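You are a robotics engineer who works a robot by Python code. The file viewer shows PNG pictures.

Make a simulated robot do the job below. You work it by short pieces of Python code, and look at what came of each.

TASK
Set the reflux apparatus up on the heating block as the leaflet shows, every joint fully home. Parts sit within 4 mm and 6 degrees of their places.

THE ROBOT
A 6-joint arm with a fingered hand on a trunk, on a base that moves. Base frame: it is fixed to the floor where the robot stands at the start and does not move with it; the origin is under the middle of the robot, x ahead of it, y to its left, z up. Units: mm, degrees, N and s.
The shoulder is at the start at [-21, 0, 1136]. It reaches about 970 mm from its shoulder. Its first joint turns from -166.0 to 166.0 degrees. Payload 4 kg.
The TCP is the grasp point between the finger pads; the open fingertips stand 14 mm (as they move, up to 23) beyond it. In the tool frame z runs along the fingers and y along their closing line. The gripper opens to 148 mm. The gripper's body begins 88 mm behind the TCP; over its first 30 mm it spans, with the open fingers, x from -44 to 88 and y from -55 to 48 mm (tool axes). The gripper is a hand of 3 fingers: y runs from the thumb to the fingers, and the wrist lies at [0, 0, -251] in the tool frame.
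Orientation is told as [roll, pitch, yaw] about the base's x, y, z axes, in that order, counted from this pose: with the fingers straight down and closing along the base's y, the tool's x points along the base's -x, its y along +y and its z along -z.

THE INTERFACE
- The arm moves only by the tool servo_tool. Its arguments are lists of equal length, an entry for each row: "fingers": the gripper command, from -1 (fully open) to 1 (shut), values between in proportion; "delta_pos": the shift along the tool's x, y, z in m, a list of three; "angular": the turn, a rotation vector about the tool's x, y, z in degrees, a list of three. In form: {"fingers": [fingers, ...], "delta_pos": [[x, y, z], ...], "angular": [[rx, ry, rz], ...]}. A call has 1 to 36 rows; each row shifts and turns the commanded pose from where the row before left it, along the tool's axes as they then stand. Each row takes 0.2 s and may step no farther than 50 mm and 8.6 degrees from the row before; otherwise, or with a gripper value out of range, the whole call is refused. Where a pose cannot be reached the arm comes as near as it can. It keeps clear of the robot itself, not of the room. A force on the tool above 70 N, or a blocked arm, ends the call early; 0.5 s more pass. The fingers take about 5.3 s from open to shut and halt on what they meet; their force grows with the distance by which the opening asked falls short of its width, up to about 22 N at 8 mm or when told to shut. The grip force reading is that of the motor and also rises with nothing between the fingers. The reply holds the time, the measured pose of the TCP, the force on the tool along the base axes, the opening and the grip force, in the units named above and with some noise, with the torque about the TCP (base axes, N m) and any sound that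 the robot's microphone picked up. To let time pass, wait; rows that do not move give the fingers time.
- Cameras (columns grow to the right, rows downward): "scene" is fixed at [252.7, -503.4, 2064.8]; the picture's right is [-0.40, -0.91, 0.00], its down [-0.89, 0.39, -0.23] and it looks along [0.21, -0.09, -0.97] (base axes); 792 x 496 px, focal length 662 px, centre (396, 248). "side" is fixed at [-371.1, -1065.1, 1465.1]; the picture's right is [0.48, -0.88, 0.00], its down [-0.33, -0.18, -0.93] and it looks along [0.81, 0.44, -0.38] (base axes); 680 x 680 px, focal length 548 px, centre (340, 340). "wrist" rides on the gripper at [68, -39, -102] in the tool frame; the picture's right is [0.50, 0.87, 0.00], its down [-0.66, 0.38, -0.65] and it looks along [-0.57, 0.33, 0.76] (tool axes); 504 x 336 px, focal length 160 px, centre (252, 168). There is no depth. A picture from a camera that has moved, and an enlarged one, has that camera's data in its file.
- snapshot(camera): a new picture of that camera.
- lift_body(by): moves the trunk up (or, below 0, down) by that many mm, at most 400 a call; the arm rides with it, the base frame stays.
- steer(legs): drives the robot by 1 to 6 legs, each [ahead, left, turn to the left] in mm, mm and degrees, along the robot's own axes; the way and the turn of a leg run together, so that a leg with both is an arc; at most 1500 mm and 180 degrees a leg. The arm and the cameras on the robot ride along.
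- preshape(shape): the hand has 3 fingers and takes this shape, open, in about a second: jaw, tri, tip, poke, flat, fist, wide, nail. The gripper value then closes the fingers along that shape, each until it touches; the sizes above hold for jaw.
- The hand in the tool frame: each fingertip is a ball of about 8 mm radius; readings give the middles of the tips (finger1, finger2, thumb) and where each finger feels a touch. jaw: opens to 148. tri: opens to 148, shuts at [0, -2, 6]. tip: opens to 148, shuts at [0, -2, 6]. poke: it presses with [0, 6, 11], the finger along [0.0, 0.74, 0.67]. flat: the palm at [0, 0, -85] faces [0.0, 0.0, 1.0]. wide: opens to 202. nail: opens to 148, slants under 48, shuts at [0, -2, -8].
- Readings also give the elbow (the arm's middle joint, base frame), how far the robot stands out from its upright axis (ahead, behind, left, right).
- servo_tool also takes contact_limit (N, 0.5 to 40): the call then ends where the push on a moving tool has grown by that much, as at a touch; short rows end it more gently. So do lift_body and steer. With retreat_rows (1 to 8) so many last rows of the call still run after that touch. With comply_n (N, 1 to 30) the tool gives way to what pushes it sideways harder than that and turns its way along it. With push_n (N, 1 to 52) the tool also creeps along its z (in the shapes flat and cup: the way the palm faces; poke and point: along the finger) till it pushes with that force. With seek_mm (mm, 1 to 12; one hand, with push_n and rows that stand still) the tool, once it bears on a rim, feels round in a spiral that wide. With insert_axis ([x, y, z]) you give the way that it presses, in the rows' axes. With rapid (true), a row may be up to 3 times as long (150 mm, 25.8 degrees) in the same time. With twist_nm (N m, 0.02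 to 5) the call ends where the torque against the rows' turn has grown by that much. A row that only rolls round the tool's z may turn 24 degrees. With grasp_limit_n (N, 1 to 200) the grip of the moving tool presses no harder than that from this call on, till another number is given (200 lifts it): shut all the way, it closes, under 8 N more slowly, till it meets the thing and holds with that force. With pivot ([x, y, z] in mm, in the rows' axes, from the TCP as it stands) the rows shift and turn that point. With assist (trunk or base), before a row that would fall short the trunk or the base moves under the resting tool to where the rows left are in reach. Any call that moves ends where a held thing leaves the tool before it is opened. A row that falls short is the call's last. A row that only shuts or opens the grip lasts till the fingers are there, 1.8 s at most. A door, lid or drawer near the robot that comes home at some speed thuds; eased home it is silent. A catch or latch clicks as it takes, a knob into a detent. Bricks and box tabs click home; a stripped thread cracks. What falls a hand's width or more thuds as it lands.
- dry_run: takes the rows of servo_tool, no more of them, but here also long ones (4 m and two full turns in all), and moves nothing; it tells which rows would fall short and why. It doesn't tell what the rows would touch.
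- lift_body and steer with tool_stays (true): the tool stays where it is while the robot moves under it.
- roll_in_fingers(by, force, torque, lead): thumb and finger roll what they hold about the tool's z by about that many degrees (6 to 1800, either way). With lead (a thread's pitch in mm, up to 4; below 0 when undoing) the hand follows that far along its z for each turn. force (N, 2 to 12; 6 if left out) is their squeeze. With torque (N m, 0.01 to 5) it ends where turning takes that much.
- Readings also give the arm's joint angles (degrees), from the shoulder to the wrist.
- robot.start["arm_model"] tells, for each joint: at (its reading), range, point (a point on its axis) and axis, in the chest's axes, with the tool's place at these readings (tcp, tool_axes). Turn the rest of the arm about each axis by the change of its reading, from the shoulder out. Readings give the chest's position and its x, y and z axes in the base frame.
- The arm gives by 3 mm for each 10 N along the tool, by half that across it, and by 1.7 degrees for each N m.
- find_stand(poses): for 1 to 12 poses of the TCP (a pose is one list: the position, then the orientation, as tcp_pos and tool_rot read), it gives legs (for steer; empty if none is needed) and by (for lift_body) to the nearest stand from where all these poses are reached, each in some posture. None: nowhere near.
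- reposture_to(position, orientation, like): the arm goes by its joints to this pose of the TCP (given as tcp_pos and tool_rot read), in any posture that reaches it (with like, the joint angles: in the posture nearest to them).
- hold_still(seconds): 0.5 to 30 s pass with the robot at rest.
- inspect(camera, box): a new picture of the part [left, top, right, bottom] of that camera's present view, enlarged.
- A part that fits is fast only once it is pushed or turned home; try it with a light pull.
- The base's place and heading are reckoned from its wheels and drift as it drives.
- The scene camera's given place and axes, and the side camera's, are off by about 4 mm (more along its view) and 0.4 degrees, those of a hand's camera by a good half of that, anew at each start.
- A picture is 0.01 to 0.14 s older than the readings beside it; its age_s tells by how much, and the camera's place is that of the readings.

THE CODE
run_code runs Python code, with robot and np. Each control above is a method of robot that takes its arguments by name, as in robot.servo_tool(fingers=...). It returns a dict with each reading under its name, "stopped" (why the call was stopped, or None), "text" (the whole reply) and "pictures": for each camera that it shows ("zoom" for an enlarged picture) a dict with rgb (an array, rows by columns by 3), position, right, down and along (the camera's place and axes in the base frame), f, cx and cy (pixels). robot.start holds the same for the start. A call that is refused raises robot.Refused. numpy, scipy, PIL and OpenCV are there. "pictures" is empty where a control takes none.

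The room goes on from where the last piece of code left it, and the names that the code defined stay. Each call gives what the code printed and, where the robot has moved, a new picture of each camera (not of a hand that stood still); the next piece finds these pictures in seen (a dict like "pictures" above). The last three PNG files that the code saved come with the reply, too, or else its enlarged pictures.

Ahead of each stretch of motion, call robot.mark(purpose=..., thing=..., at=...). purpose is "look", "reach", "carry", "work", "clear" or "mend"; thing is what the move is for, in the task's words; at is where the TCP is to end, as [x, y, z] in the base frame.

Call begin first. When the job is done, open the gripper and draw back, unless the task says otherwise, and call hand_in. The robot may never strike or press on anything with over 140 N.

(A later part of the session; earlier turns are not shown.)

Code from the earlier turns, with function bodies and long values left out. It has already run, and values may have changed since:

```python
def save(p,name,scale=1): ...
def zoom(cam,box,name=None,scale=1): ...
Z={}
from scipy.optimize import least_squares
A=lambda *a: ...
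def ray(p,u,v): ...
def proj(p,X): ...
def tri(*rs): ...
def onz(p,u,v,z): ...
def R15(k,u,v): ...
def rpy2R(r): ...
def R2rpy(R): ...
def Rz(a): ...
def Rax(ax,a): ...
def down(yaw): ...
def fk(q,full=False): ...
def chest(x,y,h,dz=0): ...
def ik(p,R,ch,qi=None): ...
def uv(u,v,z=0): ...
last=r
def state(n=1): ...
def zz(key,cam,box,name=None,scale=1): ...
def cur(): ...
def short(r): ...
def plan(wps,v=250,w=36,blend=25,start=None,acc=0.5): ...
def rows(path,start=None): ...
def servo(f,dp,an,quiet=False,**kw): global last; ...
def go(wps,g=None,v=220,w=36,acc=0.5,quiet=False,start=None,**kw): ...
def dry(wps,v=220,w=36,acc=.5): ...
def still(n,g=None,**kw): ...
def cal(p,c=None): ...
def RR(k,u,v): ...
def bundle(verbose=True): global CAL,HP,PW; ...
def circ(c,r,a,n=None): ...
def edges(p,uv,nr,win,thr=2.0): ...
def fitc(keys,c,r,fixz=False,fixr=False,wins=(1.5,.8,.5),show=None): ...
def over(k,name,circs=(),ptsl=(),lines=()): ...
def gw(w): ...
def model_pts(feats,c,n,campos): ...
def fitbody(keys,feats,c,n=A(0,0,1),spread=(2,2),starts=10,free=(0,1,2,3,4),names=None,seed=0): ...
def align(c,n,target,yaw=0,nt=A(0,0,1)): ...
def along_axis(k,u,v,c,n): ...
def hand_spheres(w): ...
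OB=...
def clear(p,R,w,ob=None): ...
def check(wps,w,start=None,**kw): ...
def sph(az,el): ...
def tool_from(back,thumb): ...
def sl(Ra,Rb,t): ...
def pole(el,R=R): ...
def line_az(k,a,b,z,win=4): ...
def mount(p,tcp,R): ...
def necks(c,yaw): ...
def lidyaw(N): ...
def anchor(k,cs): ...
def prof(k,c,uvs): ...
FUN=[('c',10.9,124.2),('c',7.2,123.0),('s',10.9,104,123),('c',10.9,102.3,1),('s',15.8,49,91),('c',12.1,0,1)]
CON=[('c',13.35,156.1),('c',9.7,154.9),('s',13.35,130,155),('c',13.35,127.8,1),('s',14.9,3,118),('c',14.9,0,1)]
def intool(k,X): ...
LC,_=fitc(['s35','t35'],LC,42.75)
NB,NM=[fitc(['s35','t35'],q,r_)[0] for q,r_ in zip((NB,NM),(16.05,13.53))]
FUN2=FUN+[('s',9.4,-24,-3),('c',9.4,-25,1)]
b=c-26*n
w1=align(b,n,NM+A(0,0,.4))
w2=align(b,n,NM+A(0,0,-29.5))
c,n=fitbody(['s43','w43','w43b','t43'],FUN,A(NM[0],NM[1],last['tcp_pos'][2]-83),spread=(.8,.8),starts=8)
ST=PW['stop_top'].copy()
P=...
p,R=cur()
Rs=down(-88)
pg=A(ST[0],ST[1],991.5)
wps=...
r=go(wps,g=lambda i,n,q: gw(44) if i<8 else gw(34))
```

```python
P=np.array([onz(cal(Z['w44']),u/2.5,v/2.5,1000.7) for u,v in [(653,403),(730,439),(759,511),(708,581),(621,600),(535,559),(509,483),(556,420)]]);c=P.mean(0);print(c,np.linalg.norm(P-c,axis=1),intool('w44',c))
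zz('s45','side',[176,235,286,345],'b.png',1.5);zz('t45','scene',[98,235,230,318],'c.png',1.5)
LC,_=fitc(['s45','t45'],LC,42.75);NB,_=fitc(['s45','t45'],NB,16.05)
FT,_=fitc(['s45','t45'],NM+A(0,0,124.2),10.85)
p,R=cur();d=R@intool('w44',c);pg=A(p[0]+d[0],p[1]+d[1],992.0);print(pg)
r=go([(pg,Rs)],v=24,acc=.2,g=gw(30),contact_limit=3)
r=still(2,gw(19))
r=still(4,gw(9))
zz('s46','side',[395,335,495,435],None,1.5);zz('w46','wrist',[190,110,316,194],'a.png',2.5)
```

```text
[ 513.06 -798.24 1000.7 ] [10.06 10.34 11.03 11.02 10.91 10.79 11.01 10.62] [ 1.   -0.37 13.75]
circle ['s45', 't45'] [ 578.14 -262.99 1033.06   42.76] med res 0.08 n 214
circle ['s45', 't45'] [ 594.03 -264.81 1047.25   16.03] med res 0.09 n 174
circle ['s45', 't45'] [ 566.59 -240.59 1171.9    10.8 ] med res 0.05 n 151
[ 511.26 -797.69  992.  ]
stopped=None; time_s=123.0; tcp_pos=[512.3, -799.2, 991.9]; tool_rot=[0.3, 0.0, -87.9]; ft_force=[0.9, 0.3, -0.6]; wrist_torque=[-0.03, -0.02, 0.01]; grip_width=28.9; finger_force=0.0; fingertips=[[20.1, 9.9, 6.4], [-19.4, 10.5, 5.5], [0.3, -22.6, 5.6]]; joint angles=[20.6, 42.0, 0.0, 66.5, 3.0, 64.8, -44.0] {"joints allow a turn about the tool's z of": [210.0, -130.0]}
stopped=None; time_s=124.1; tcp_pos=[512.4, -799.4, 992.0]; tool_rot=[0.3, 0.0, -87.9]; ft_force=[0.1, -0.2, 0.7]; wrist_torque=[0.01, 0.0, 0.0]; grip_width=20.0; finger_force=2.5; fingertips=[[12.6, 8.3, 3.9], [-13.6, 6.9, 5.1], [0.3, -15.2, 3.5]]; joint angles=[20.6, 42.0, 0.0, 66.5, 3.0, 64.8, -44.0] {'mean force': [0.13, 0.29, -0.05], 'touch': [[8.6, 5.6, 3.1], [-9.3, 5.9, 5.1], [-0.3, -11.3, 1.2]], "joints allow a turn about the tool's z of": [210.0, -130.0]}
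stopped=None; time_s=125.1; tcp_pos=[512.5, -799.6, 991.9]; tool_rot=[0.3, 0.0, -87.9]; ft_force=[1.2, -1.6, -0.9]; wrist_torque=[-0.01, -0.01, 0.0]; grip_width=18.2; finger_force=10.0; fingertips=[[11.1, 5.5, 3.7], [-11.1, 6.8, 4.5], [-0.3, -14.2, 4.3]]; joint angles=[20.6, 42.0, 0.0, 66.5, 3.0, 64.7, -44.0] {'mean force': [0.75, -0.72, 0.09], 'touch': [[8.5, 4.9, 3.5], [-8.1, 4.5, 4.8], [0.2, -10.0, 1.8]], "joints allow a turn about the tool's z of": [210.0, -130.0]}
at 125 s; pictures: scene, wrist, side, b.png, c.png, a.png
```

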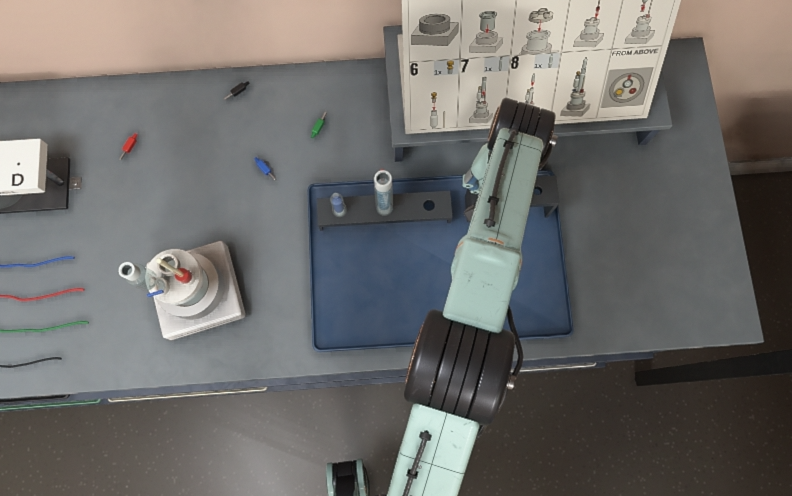

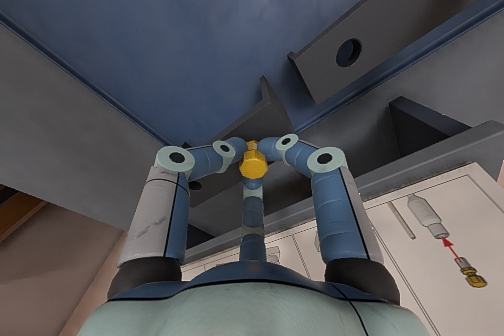

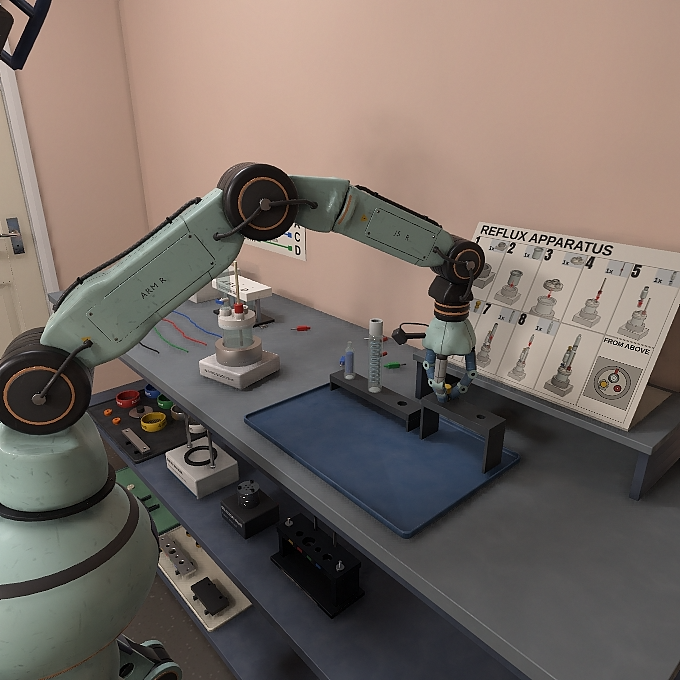

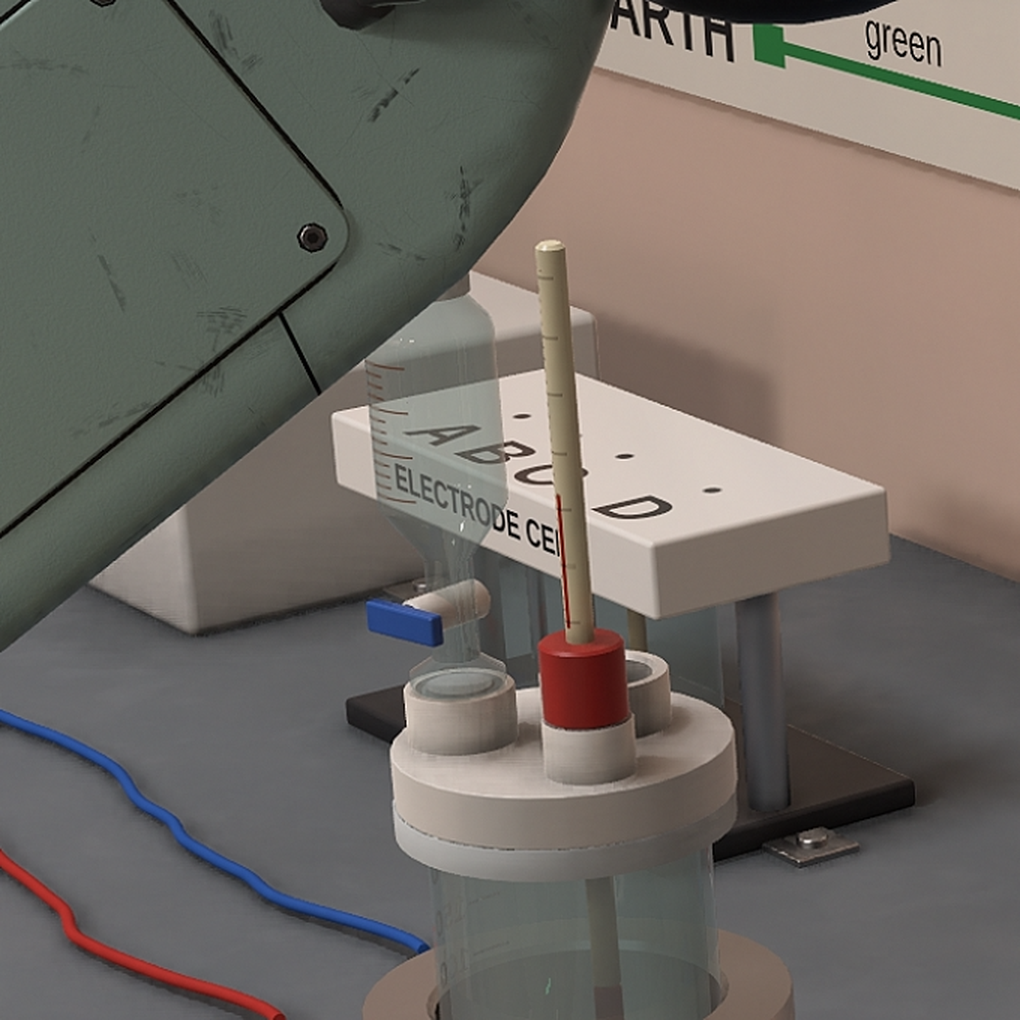

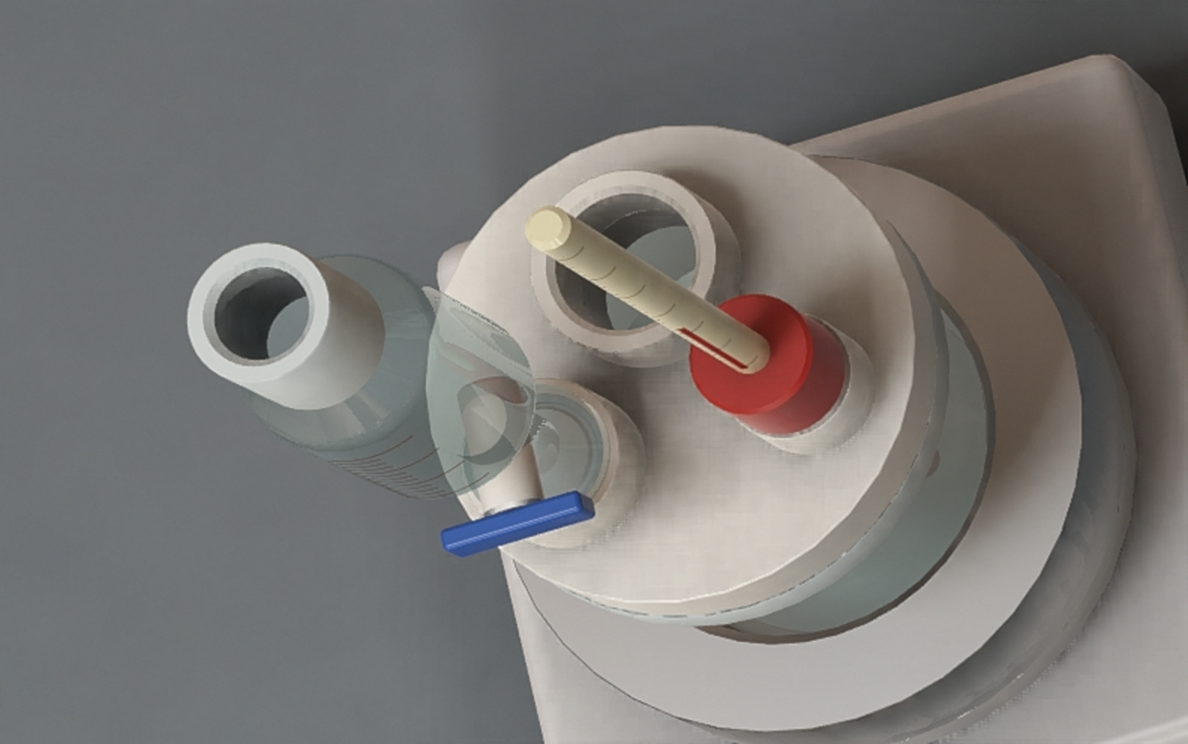

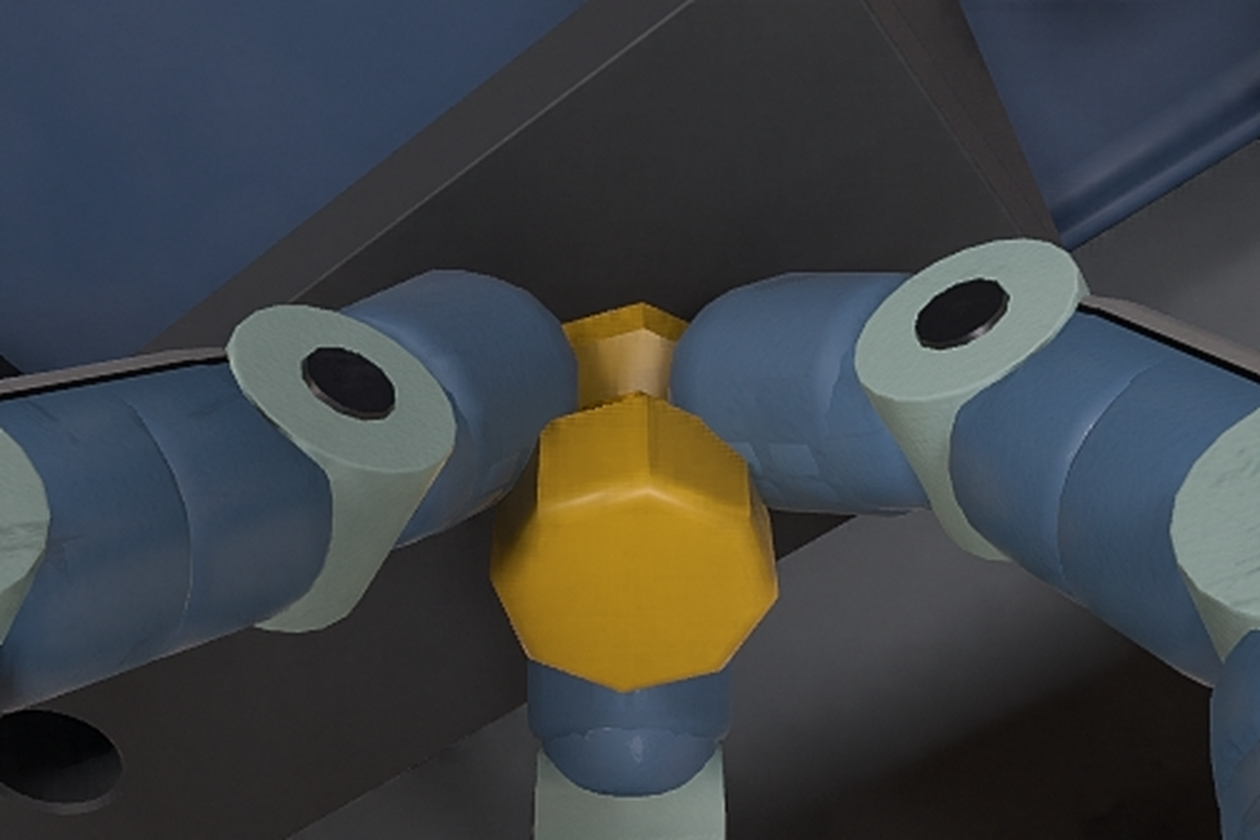

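```python
FT=A(566.9,-240.4,1171.5)
p,R=cur();sh=p+R@A(0,0,15.2);up=A(0,0,1);yw=11.0
robot.mark(purpose='carry',thing='yellow stopper',at=(FT+A(0,0,15)).tolist())
r=go([(p+A(-.3,0,4),R,15),(p+A(-.8,0,25),R,24)],acc=.2,contact_limit=5)
if not r['stopped']:
    p,R=cur();sh=p+R@A(0,0,15.2)
    wps=[align(sh,up,sh+A(-6,6,35),0),align(sh,up,A(495,-640,1150),4),align(sh,up,A(535,-350,1222),yw),align(sh,up,FT+A(-8,-18,42),yw),(*align(sh,up,FT+A(0,0,28),yw),60)]
    OB.pop('stop');check(wps,14)
    r=go(wps,v=190,acc=.6)
    zz('s47','side',[170,200,270,300],'a.png',1.5);zz('w47','wrist',[200,105,305,185],'b.png',2.5);zz('t47','scene',[70,225,202,308],'c.png',1.5)
```

```text
stopped=None; time_s=126.9; tcp_pos=[509.9, -796.8, 1017.6]; tool_rot=[0.3, 0.0, -87.9]; ft_force=[-0.7, -0.3, -0.1]; wrist_torque=[0.02, 0.02, 0.01]; grip_width=17.3; finger_force=8.5; fingertips=[[10.5, 7.1, 4.2], [-11.6, 6.4, 4.1], [-0.3, -14.2, 4.3]]; joint angles=[20.7, 40.4, 0.0, 65.1, 2.9, 67.7, -44.0] {'touch': [[9.1, 5.0, 3.8], [-9.0, 5.5, 4.2], [0.8, -10.1, 1.7]], "joints allow a turn about the tool's z of": [210.0, -130.0]}
17 rows; q end [-38.14  23.19   0.    64.12  -4.32  86.9    4.87] max step [6.09 5.43 0.   4.24 0.76 2.16 5.02]
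{'vessel': (167, 'finger', 16), 'ring': (237, 'finger', 16), 'base': (277, 'finger', 16), 'dry': (172, 'finger', 5), 'cond': (72, 'finger', 3), 'tray': (126, 'finger', 0), 'therm': (42, 'finger', 15), 'rack1': (162, 'finger', 0), 'rack1b': (132, 'finger', 0), 'necks': (152, 'finger', 16), 'cap': (132, 'finger', 16), 'fun': (60, 'finger', 16), 'funtop': (28, 'finger', 16)}
stopped=None; time_s=131.6; tcp_pos=[569.8, -240.6, 1212.7]; tool_rot=[-0.1, -0.3, -77.0]; ft_force=[0.6, -0.4, -0.1]; wrist_torque=[0.0, 0.01, -0.03]; grip_width=17.7; finger_force=8.6; fingertips=[[10.5, 7.1, 4.2], [-10.2, 6.4, 4.9], [0.3, -13.5, 3.8]]; joint angles=[-38.2, 24.1, 0.0, 63.1, -4.6, 87.5, 5.0] {'touch': [[9.0, 5.3, 3.9], [-8.2, 6.1, 4.7], [-0.3, -9.8, 1.9]], "joints allow a turn about the tool's z of": [160.0, -170.0]}
at 132 s; pictures: scene, wrist, side, a.png, b.png, c.png
```

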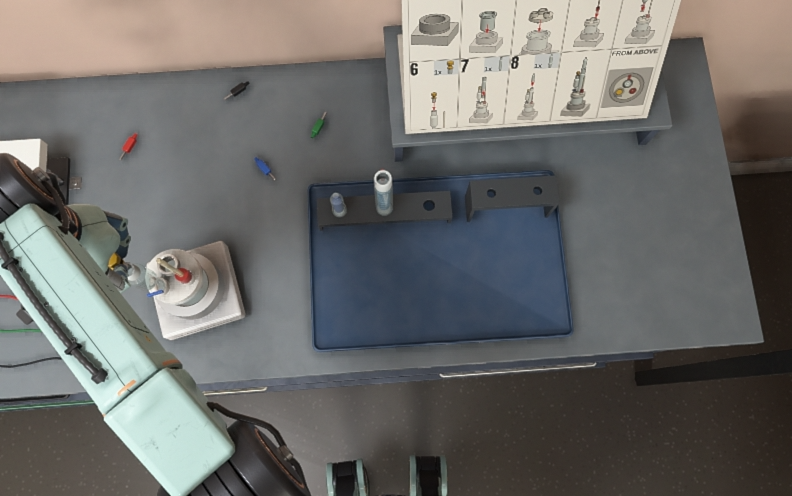

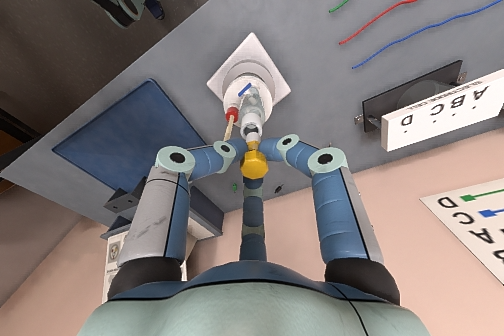

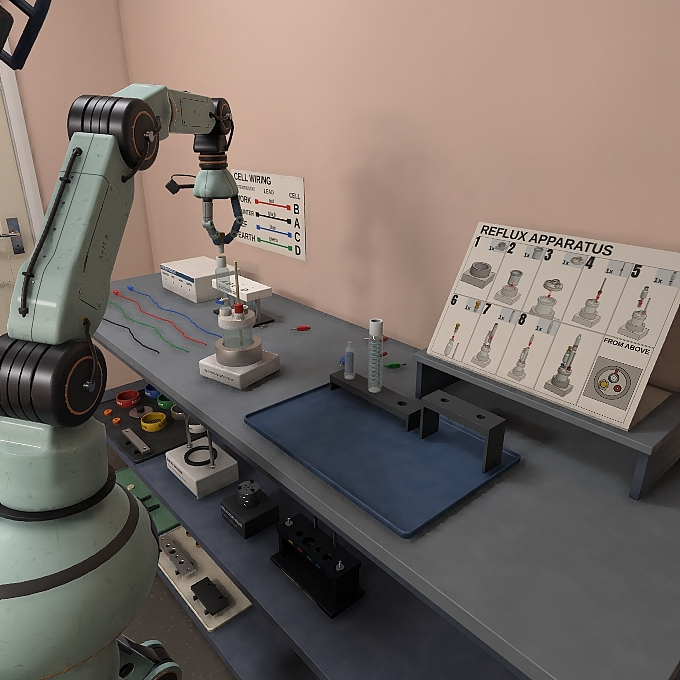

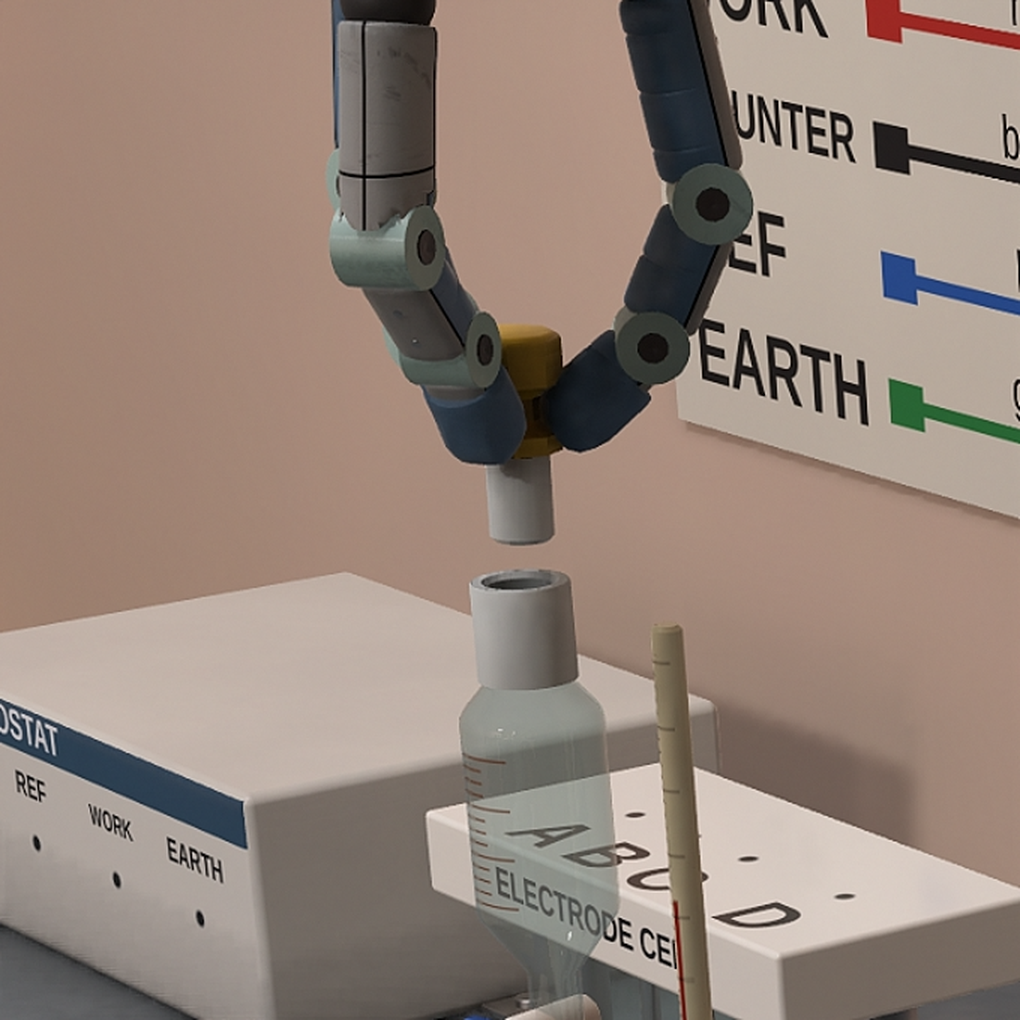

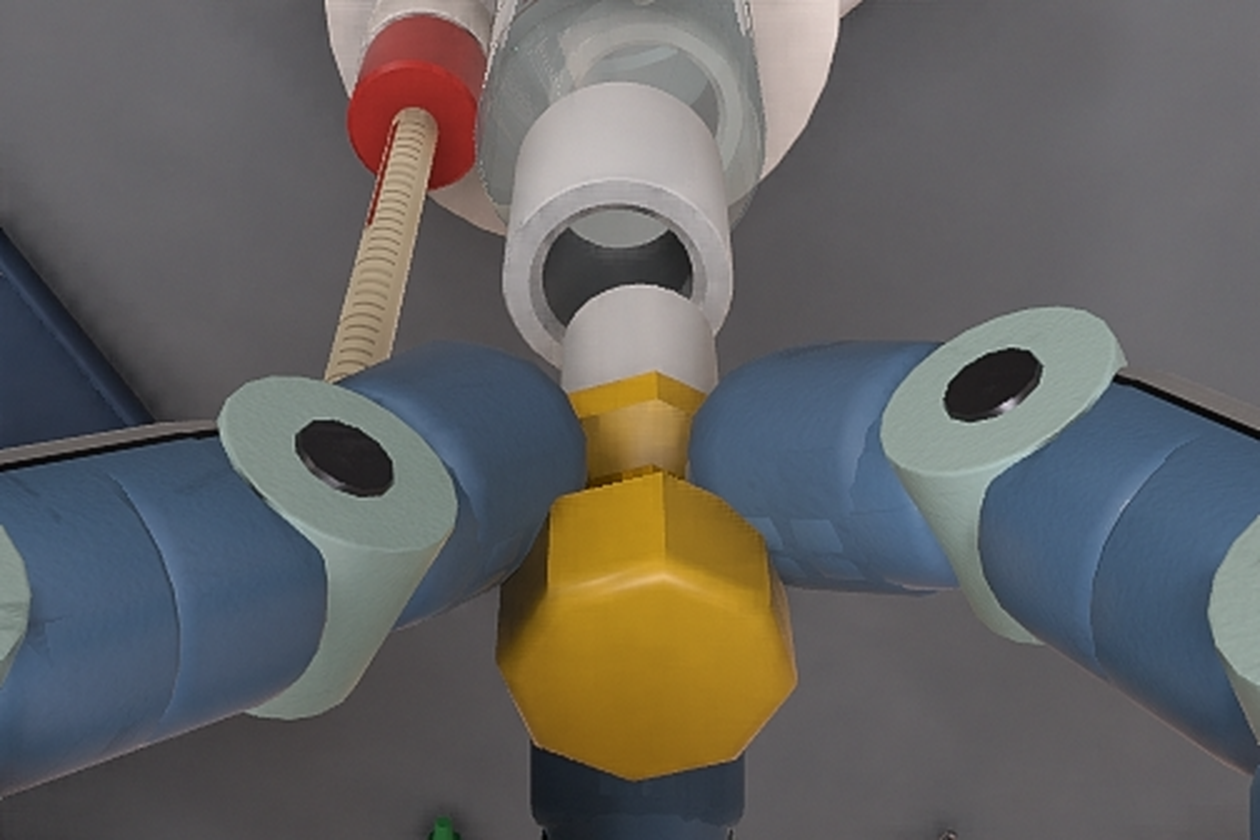

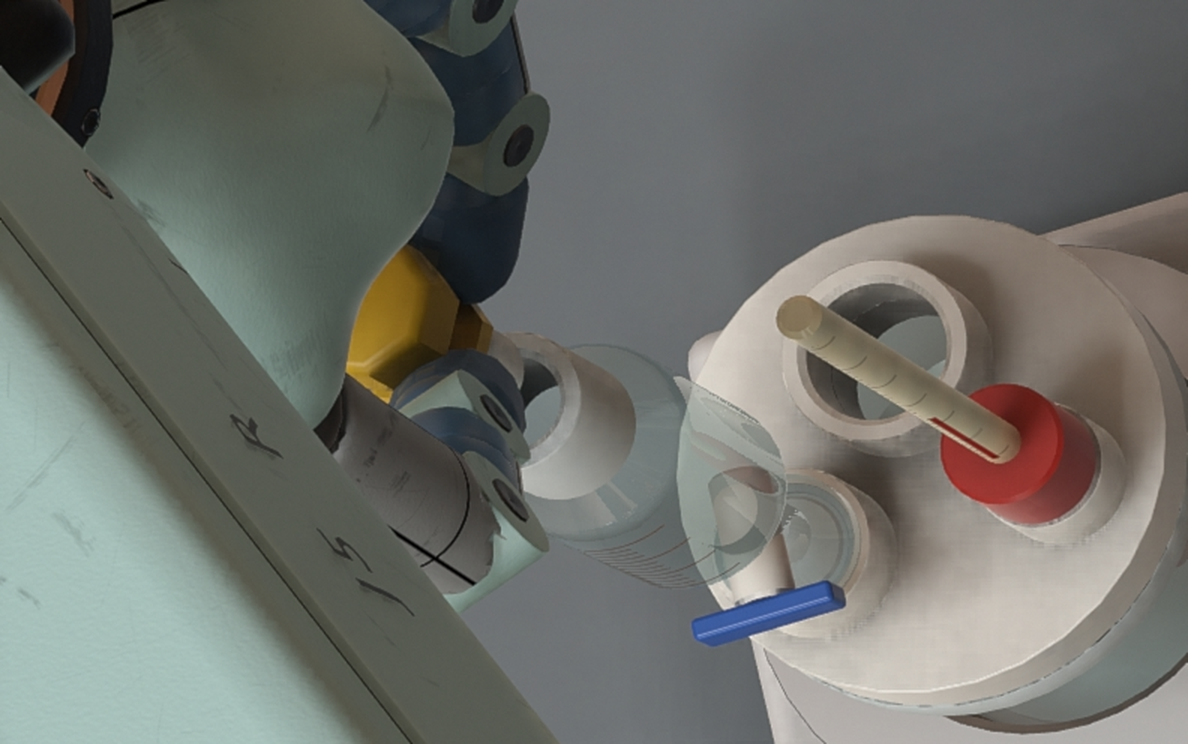

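```python
FT,_=fitc(['s47','t45'],FT,10.85,wins=(.8,.5,.4))
anchor('w47',[(FT,10.85)])
CONE14=[('s',7.0,-18.5,-2),('c',7.0,-19,1)]
c,n=fitbody(['s47','w47'],CONE14,FT+A(2,1,27.5),spread=(.8,.8),starts=8,free=(0,1,2),names=['a.png','b.png']);print(c-20*n-FT)
def octfit(k,uvs,z):
    P=np.array([onz(cal(Z[k]),u/Z[k]['scale'],v/Z[k]['scale'],z) for u,v in uvs])[:,:2]
    s=least_squares(lambda x:np.linalg.norm(P-x[:2],axis=1)-x[2],np.r_[P.mean(0),11]);d=P-s.x[:2]
    a=np.degrees(np.angle(np.exp(8j*np.arctan2(d[:,1],d[:,0])).mean())/8);print('oct',s.x,'yaw',a);return A(*s.x[:2],z),a
top,ya=octfit('w47',[(798,676),(740,758),(636,781),(535,742),(496,650)],c[2]+24.5)
print('tilt',np.degrees((top-(c-A(0,0,15)))[:2]/39.5))
```

```text
circle ['s47', 't45'] [ 566.91 -240.35 1171.04   10.81] med res 0.06 n 190
circle ['w47'] [ 566.22 -240.14 1171.04   10.85] med res 0.12 n 98
anchor [-0.69  0.21  0.  ]
body ['s47', 'w47'] [ 569.65 -240.23 1199.11] axis(deg) [0. 0.] scores [0.482, 0.482, 0.482, 0.482]
[2.74 0.11 8.07]
oct [ 570.5  -240.39   10.98] yaw -7.279374665352728
tilt [ 1.24 -0.23]
at 132 s; pictures: a.png, b.png
```

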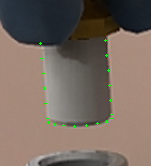

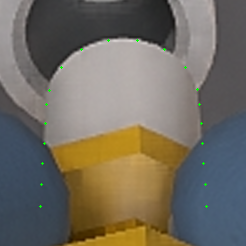

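```python
n=A(np.radians(1.0),np.radians(-.2),1);n/=np.linalg.norm(n);b=c-A(0,0,15)-5*n
w1=align(b,n,FT+A(-.2,0,3),.8);w2=align(b,n,FT+A(0,0,-23),.8)
robot.mark(purpose='work',thing='yellow stopper',at=(w2[0]+A(0,0,3)).tolist())
r=go([(*w1,8),(*w2,14)],acc=.2,contact_limit=4)
zz('s48','side',[170,200,270,300],'a.png',1.5);zz('w48','wrist',[200,105,305,185],'b.png',2.5)
```

```text
stopped=stopped in row 15: the force on the tool changed by as much as was asked; the commanded pose now lies on the row's line, as far along as the tool got; time_s=135.4; tcp_pos=[566.6, -242.1, 1184.4]; tool_rot=[1.0, -0.4, -76.5]; ft_force=[-0.3, -0.5, 0.0]; wrist_torque=[0.0, -0.01, 0.02]; grip_width=18.0; finger_force=10.2; fingertips=[[10.5, 7.1, 4.2], [-11.4, 6.8, 3.8], [0.3, -13.5, 3.8]]; joint angles=[-38.1, 22.5, 0.0, 70.4, -4.9, 80.6, 4.9] {'touch': [[9.5, 5.7, 3.8], [-8.3, 5.6, 4.4], [0.2, -9.7, 1.6]], "joints allow a turn about the tool's z of": [160.0, -170.0], 'stopped in row 15': "the force on the tool changed by as much as was asked; the commanded pose now lies on the row's line, as far along as the tool got"}
at 135 s; pictures: scene, wrist, side, a.png, b.png
```

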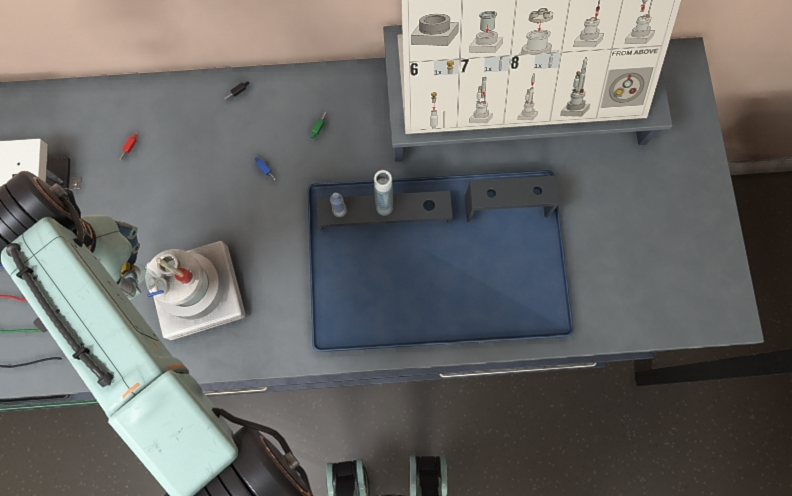

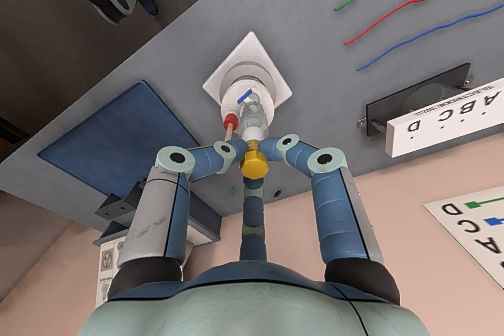

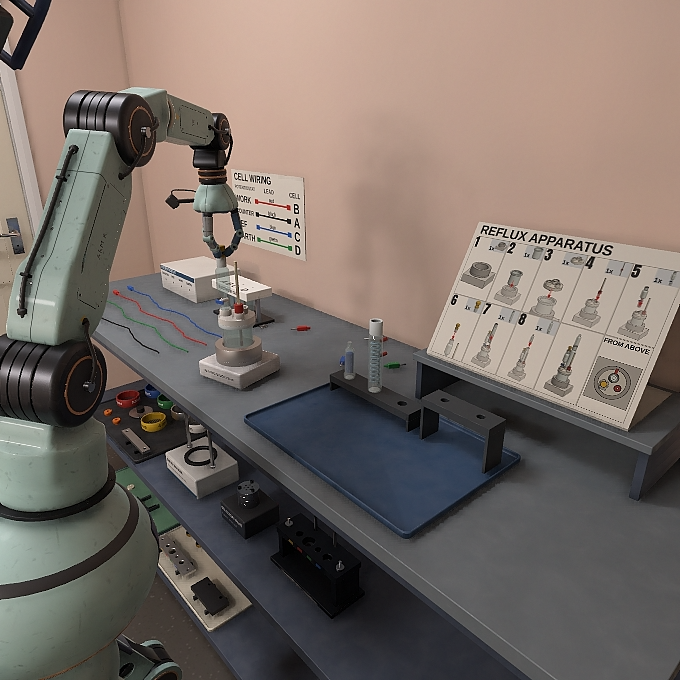

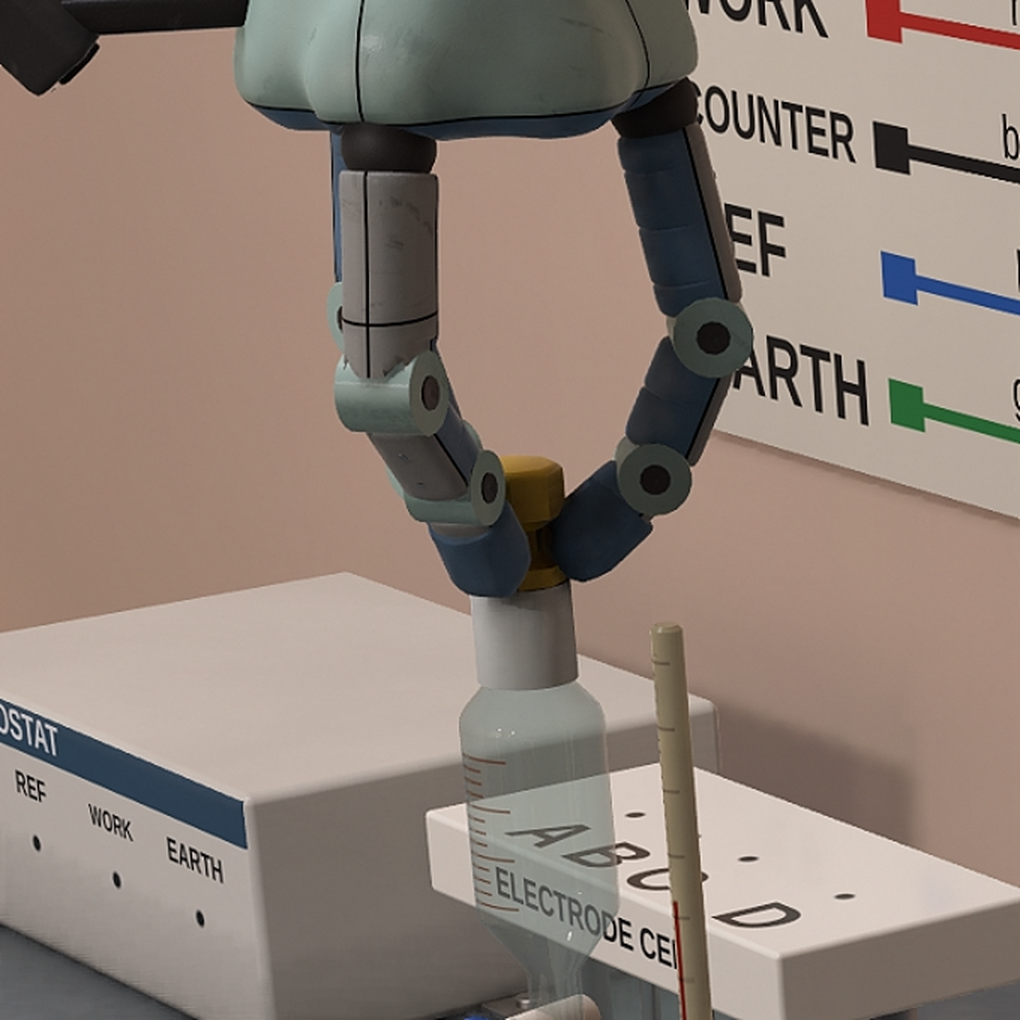

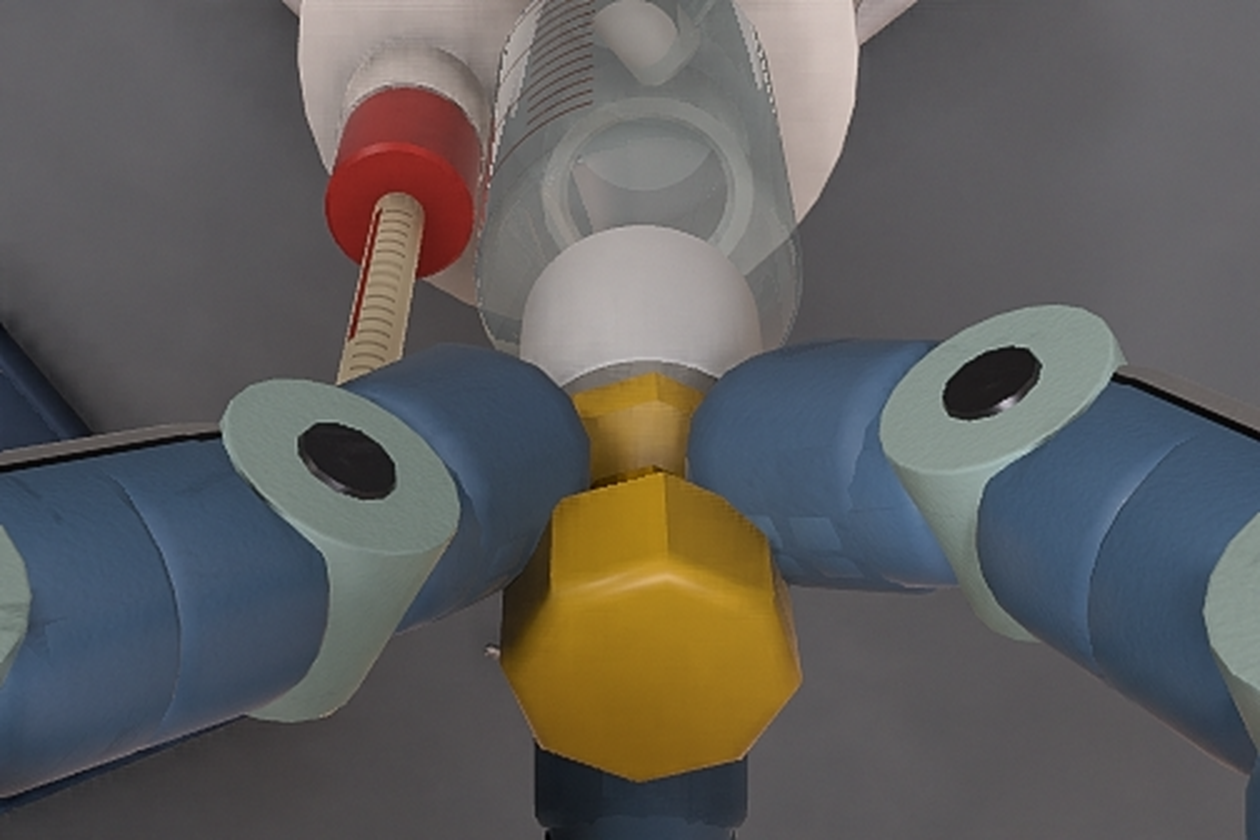

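```python
OB['funtop']=((NM[0],NM[1]),11.1,1197)
p,R=cur()
robot.mark(purpose='clear',thing='yellow stopper',at=(p+A(0,0,45)).tolist())
r=still(2,gw(35))
assert r['grip_width']>31
p,R=cur();Rc=down(34);cc=A(576.1,-624.5,926.1);pg=cc+A(0,0,143.5)
wps=[(p+A(0,1,48),None,80),(A(570,-450,1205),sl(R,Rc,.55)),(pg+A(0,12,72),Rc),(pg+A(0,0,40),Rc,100),(pg,Rc,50)]
check(wps,lambda i:35 if i<6 else 42)
robot.mark(purpose='reach',thing='condenser',at=pg.tolist())
r=go(wps,g=lambda i,n,q: gw(35) if i<6 else gw(42))
zz('s49','side',[322,285,432,395],'a.png',1.5);zz('w49','wrist',[180,70,324,206],'b.png',2.5)
p,R=cur();print(R.T@(cc+A(0,0,138)-p))
c,n=fitbody(['w49'],CON,cc,spread=(1,1),starts=6,free=(0,1,2));print(intool('w49',c+138*n))
```

```text
stopped=None; time_s=136.5; tcp_pos=[566.6, -242.1, 1184.1]; tool_rot=[1.0, -0.5, -76.5]; ft_force=[0.7, 0.2, 0.8]; wrist_torque=[-0.02, 0.01, 0.01]; grip_width=35.5; finger_force=0.1; fingertips=[[21.3, 12.4, 6.4], [-21.1, 13.2, 5.7], [0.8, -25.2, 4.9]]; joint angles=[-38.1, 22.5, 0.0, 70.4, -4.9, 80.7, 4.9] {'mean force': [0.26, 0.13, 0.25], "joints allow a turn about the tool's z of": [160.0, -170.0]}
27 rows; q end [   3.19   31.51    0.     71.82    0.42   69.71 -147.49] max step [2.82 1.68 0.   2.53 0.41 2.46 9.9 ]
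{'vessel': (139, 'finger', 0), 'ring': (209, 'finger', 0), 'base': (249, 'finger', 0), 'dry': (56, 'finger', 26), 'cond': (4, 'finger', 23), 'tray': (168, 'finger', 26), 'therm': (22, 'finger', 0), 'rack1': (129, 'finger', 26), 'rack1b': (129, 'finger', 26), 'necks': (124, 'finger', 0), 'cap': (105, 'finger', 0), 'fun': (34, 'finger', 0), 'funtop': (4, 'finger', 0)}
stopped=None; time_s=142.2; tcp_pos=[578.5, -623.2, 1070.0]; tool_rot=[-0.2, -0.2, 34.3]; ft_force=[0.3, -0.3, 0.1]; wrist_torque=[0.0, 0.02, 0.02]; grip_width=43.5; finger_force=0.1; fingertips=[[24.4, 14.3, 6.5], [-24.4, 14.8, 5.5], [0.2, -29.0, 4.5]]; joint angles=[3.0, 31.6, 0.0, 71.7, 0.5, 69.5, -147.6] {"joints allow a turn about the tool's z of": [320.0, -20.0]}
[2.74 0.3  5.89]
body ['w49'] [ 576.68 -626.42  924.85] axis(deg) [0. 0.] scores [0.483, 0.483, 0.483, 0.483]
[ 3.04 -0.92  5.81]
at 142 s; pictures: scene, wrist, side, a.png, b.png
```

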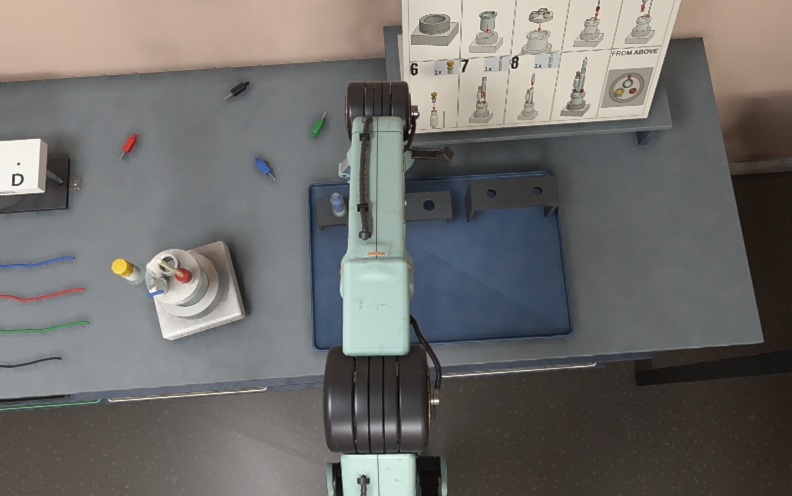

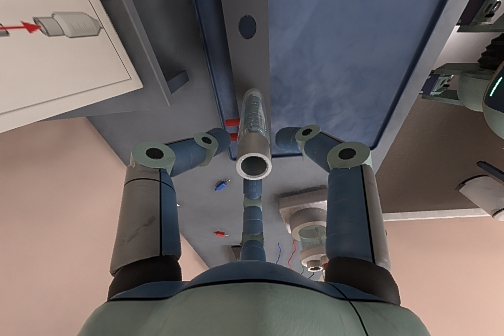

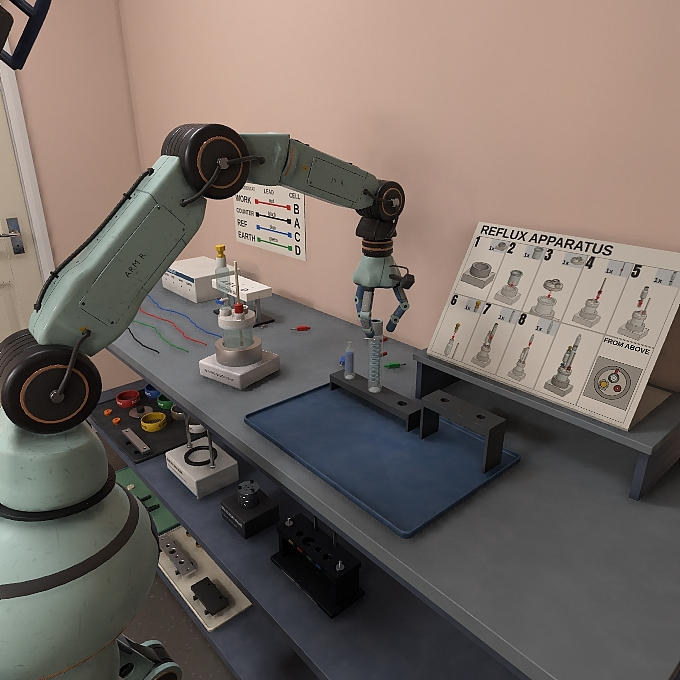

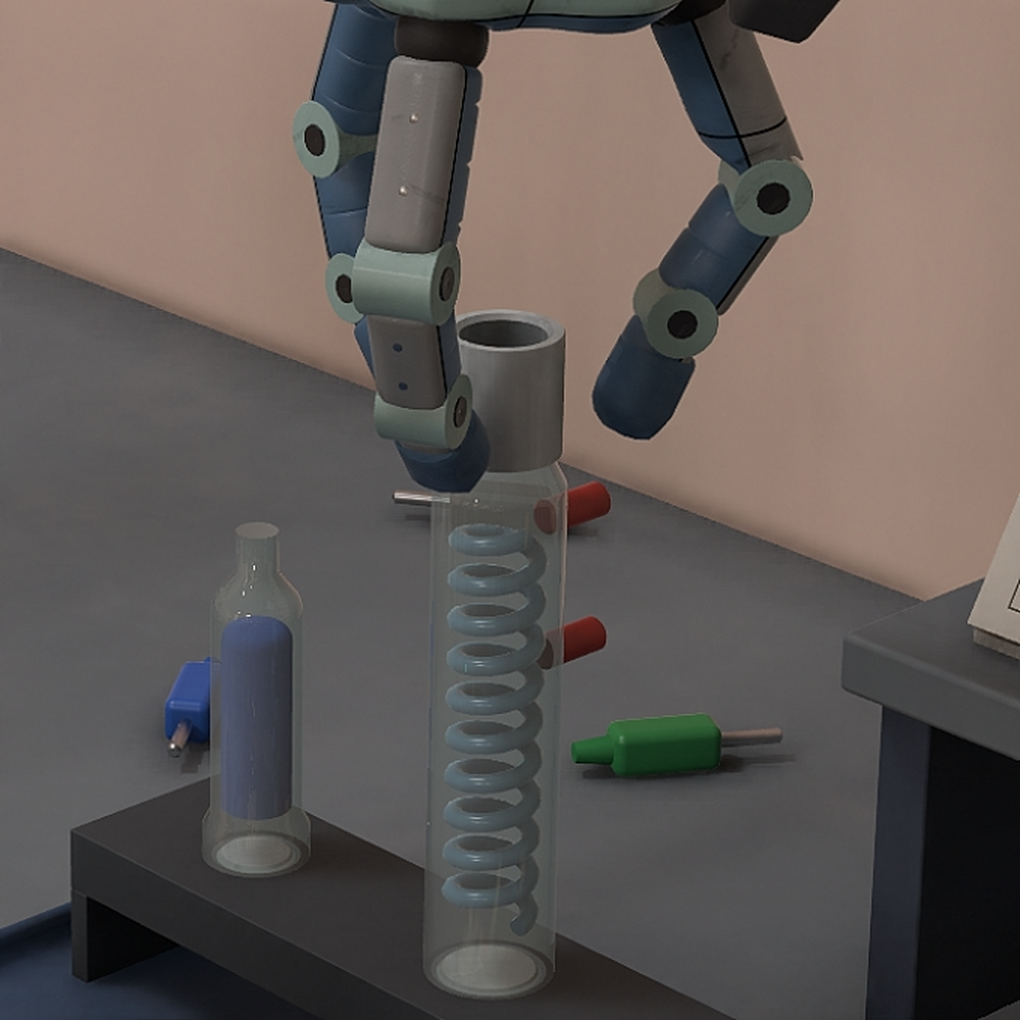

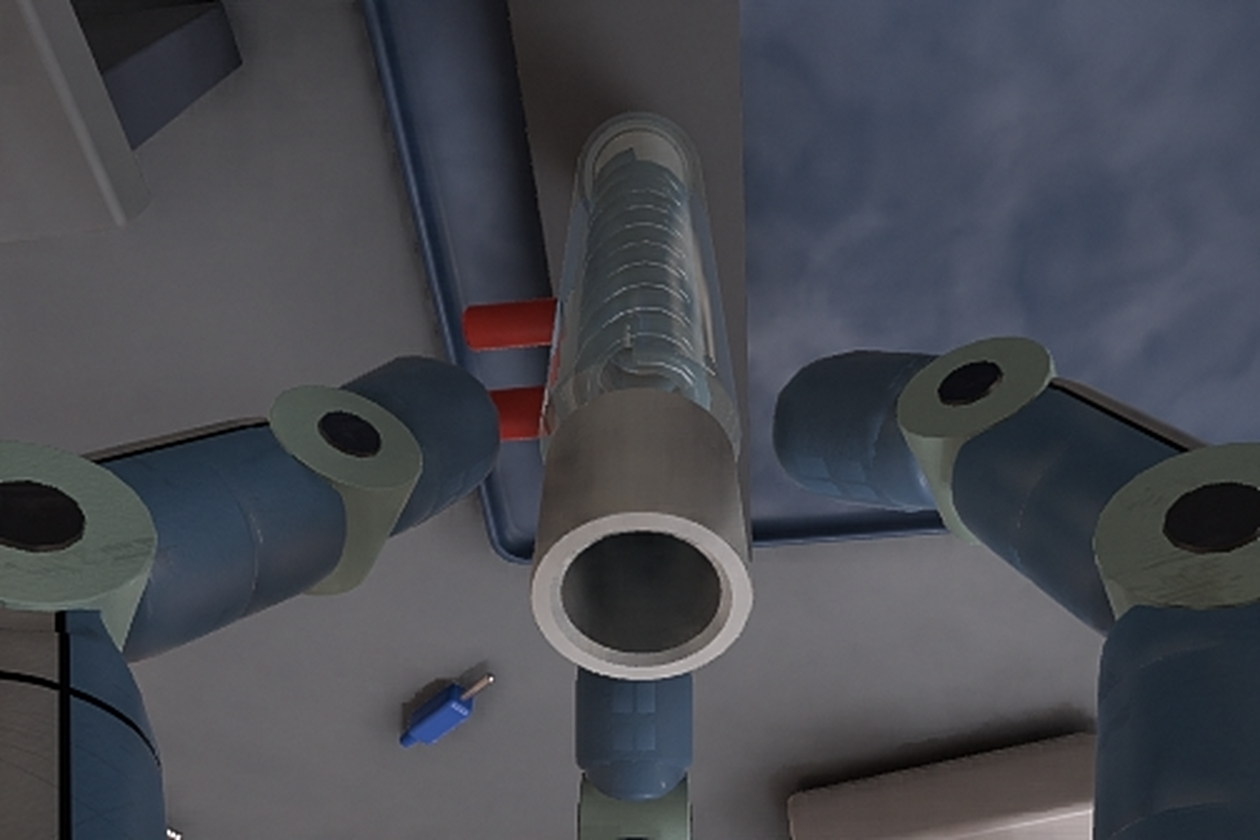

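```python
zz('s50','side',[170,230,290,350],'b.png',1.5);zz('t50','scene',[92,232,224,315],'c.png',1.5)
LC,_=fitc(['s50','t50'],LC,42.75);NB,_=fitc(['s50','t50'],NB,16.05)
r=servo([gw(33)]*3,[[.0014,-.0003,0]]*2+[[0,0,0]],[[0,0,0]]*3)
r=still(4,gw(22))
zz('s51','side',[322,285,432,395],None,1.5);zz('w51','wrist',[180,70,324,206],'a.png',2.5)
c,n=fitbody(['w51'],CON,cc,spread=(1,.7),starts=6);print(intool('w51',c+138*n))
```

```text
circle ['s50', 't50'] [ 578.13 -263.01 1033.08   42.75] med res 0.10 n 215
circle ['s50', 't50'] [ 594.02 -264.81 1047.24   16.02] med res 0.08 n 172
stopped=None; time_s=143.3; tcp_pos=[575.2, -625.3, 1070.2]; tool_rot=[-0.2, -0.2, 34.3]; ft_force=[0.2, 0.8, 0.0]; wrist_torque=[-0.03, -0.02, -0.01]; grip_width=32.5; finger_force=0.1; fingertips=[[15.4, 8.9, 2.9], [-15.5, 9.1, 3.5], [0.1, -19.6, 4.6]]; joint angles=[3.3, 31.4, 0.0, 72.1, 0.5, 69.3, -147.9] {'touch': [[12.3, 6.3, 2.4], [-9.7, 7.2, 3.8], [-0.7, -15.2, 3.8]], "joints allow a turn about the tool's z of": [320.0, -20.0]}
stopped=None; time_s=144.6; tcp_pos=[575.2, -625.2, 1070.2]; tool_rot=[-0.2, -0.2, 34.3]; ft_force=[-0.6, -0.5, 0.2]; wrist_torque=[0.0, 0.01, -0.01]; grip_width=27.0; finger_force=11.8; fingertips=[[15.9, 8.8, 3.9], [-15.5, 9.1, 3.5], [-0.2, -18.7, 4.7]]; joint angles=[3.3, 31.4, 0.0, 72.1, 0.5, 69.3, -147.9] {'mean force': [0.07, -0.12, -0.09], 'touch': [[10.9, 6.1, 4.3], [-10.3, 6.7, 3.4], [-0.4, -14.4, 4.9]], "joints allow a turn about the tool's z of": [320.0, -20.0]}
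body ['w51'] [ 576.67 -627.8   925.75] axis(deg) [ 0.09 -0.26] scores [0.431, 0.431, 0.346, 0.345]
[ 1.5  -1.5   5.52]
at 145 s; pictures: scene, wrist, side, b.png, c.png, a.png
```

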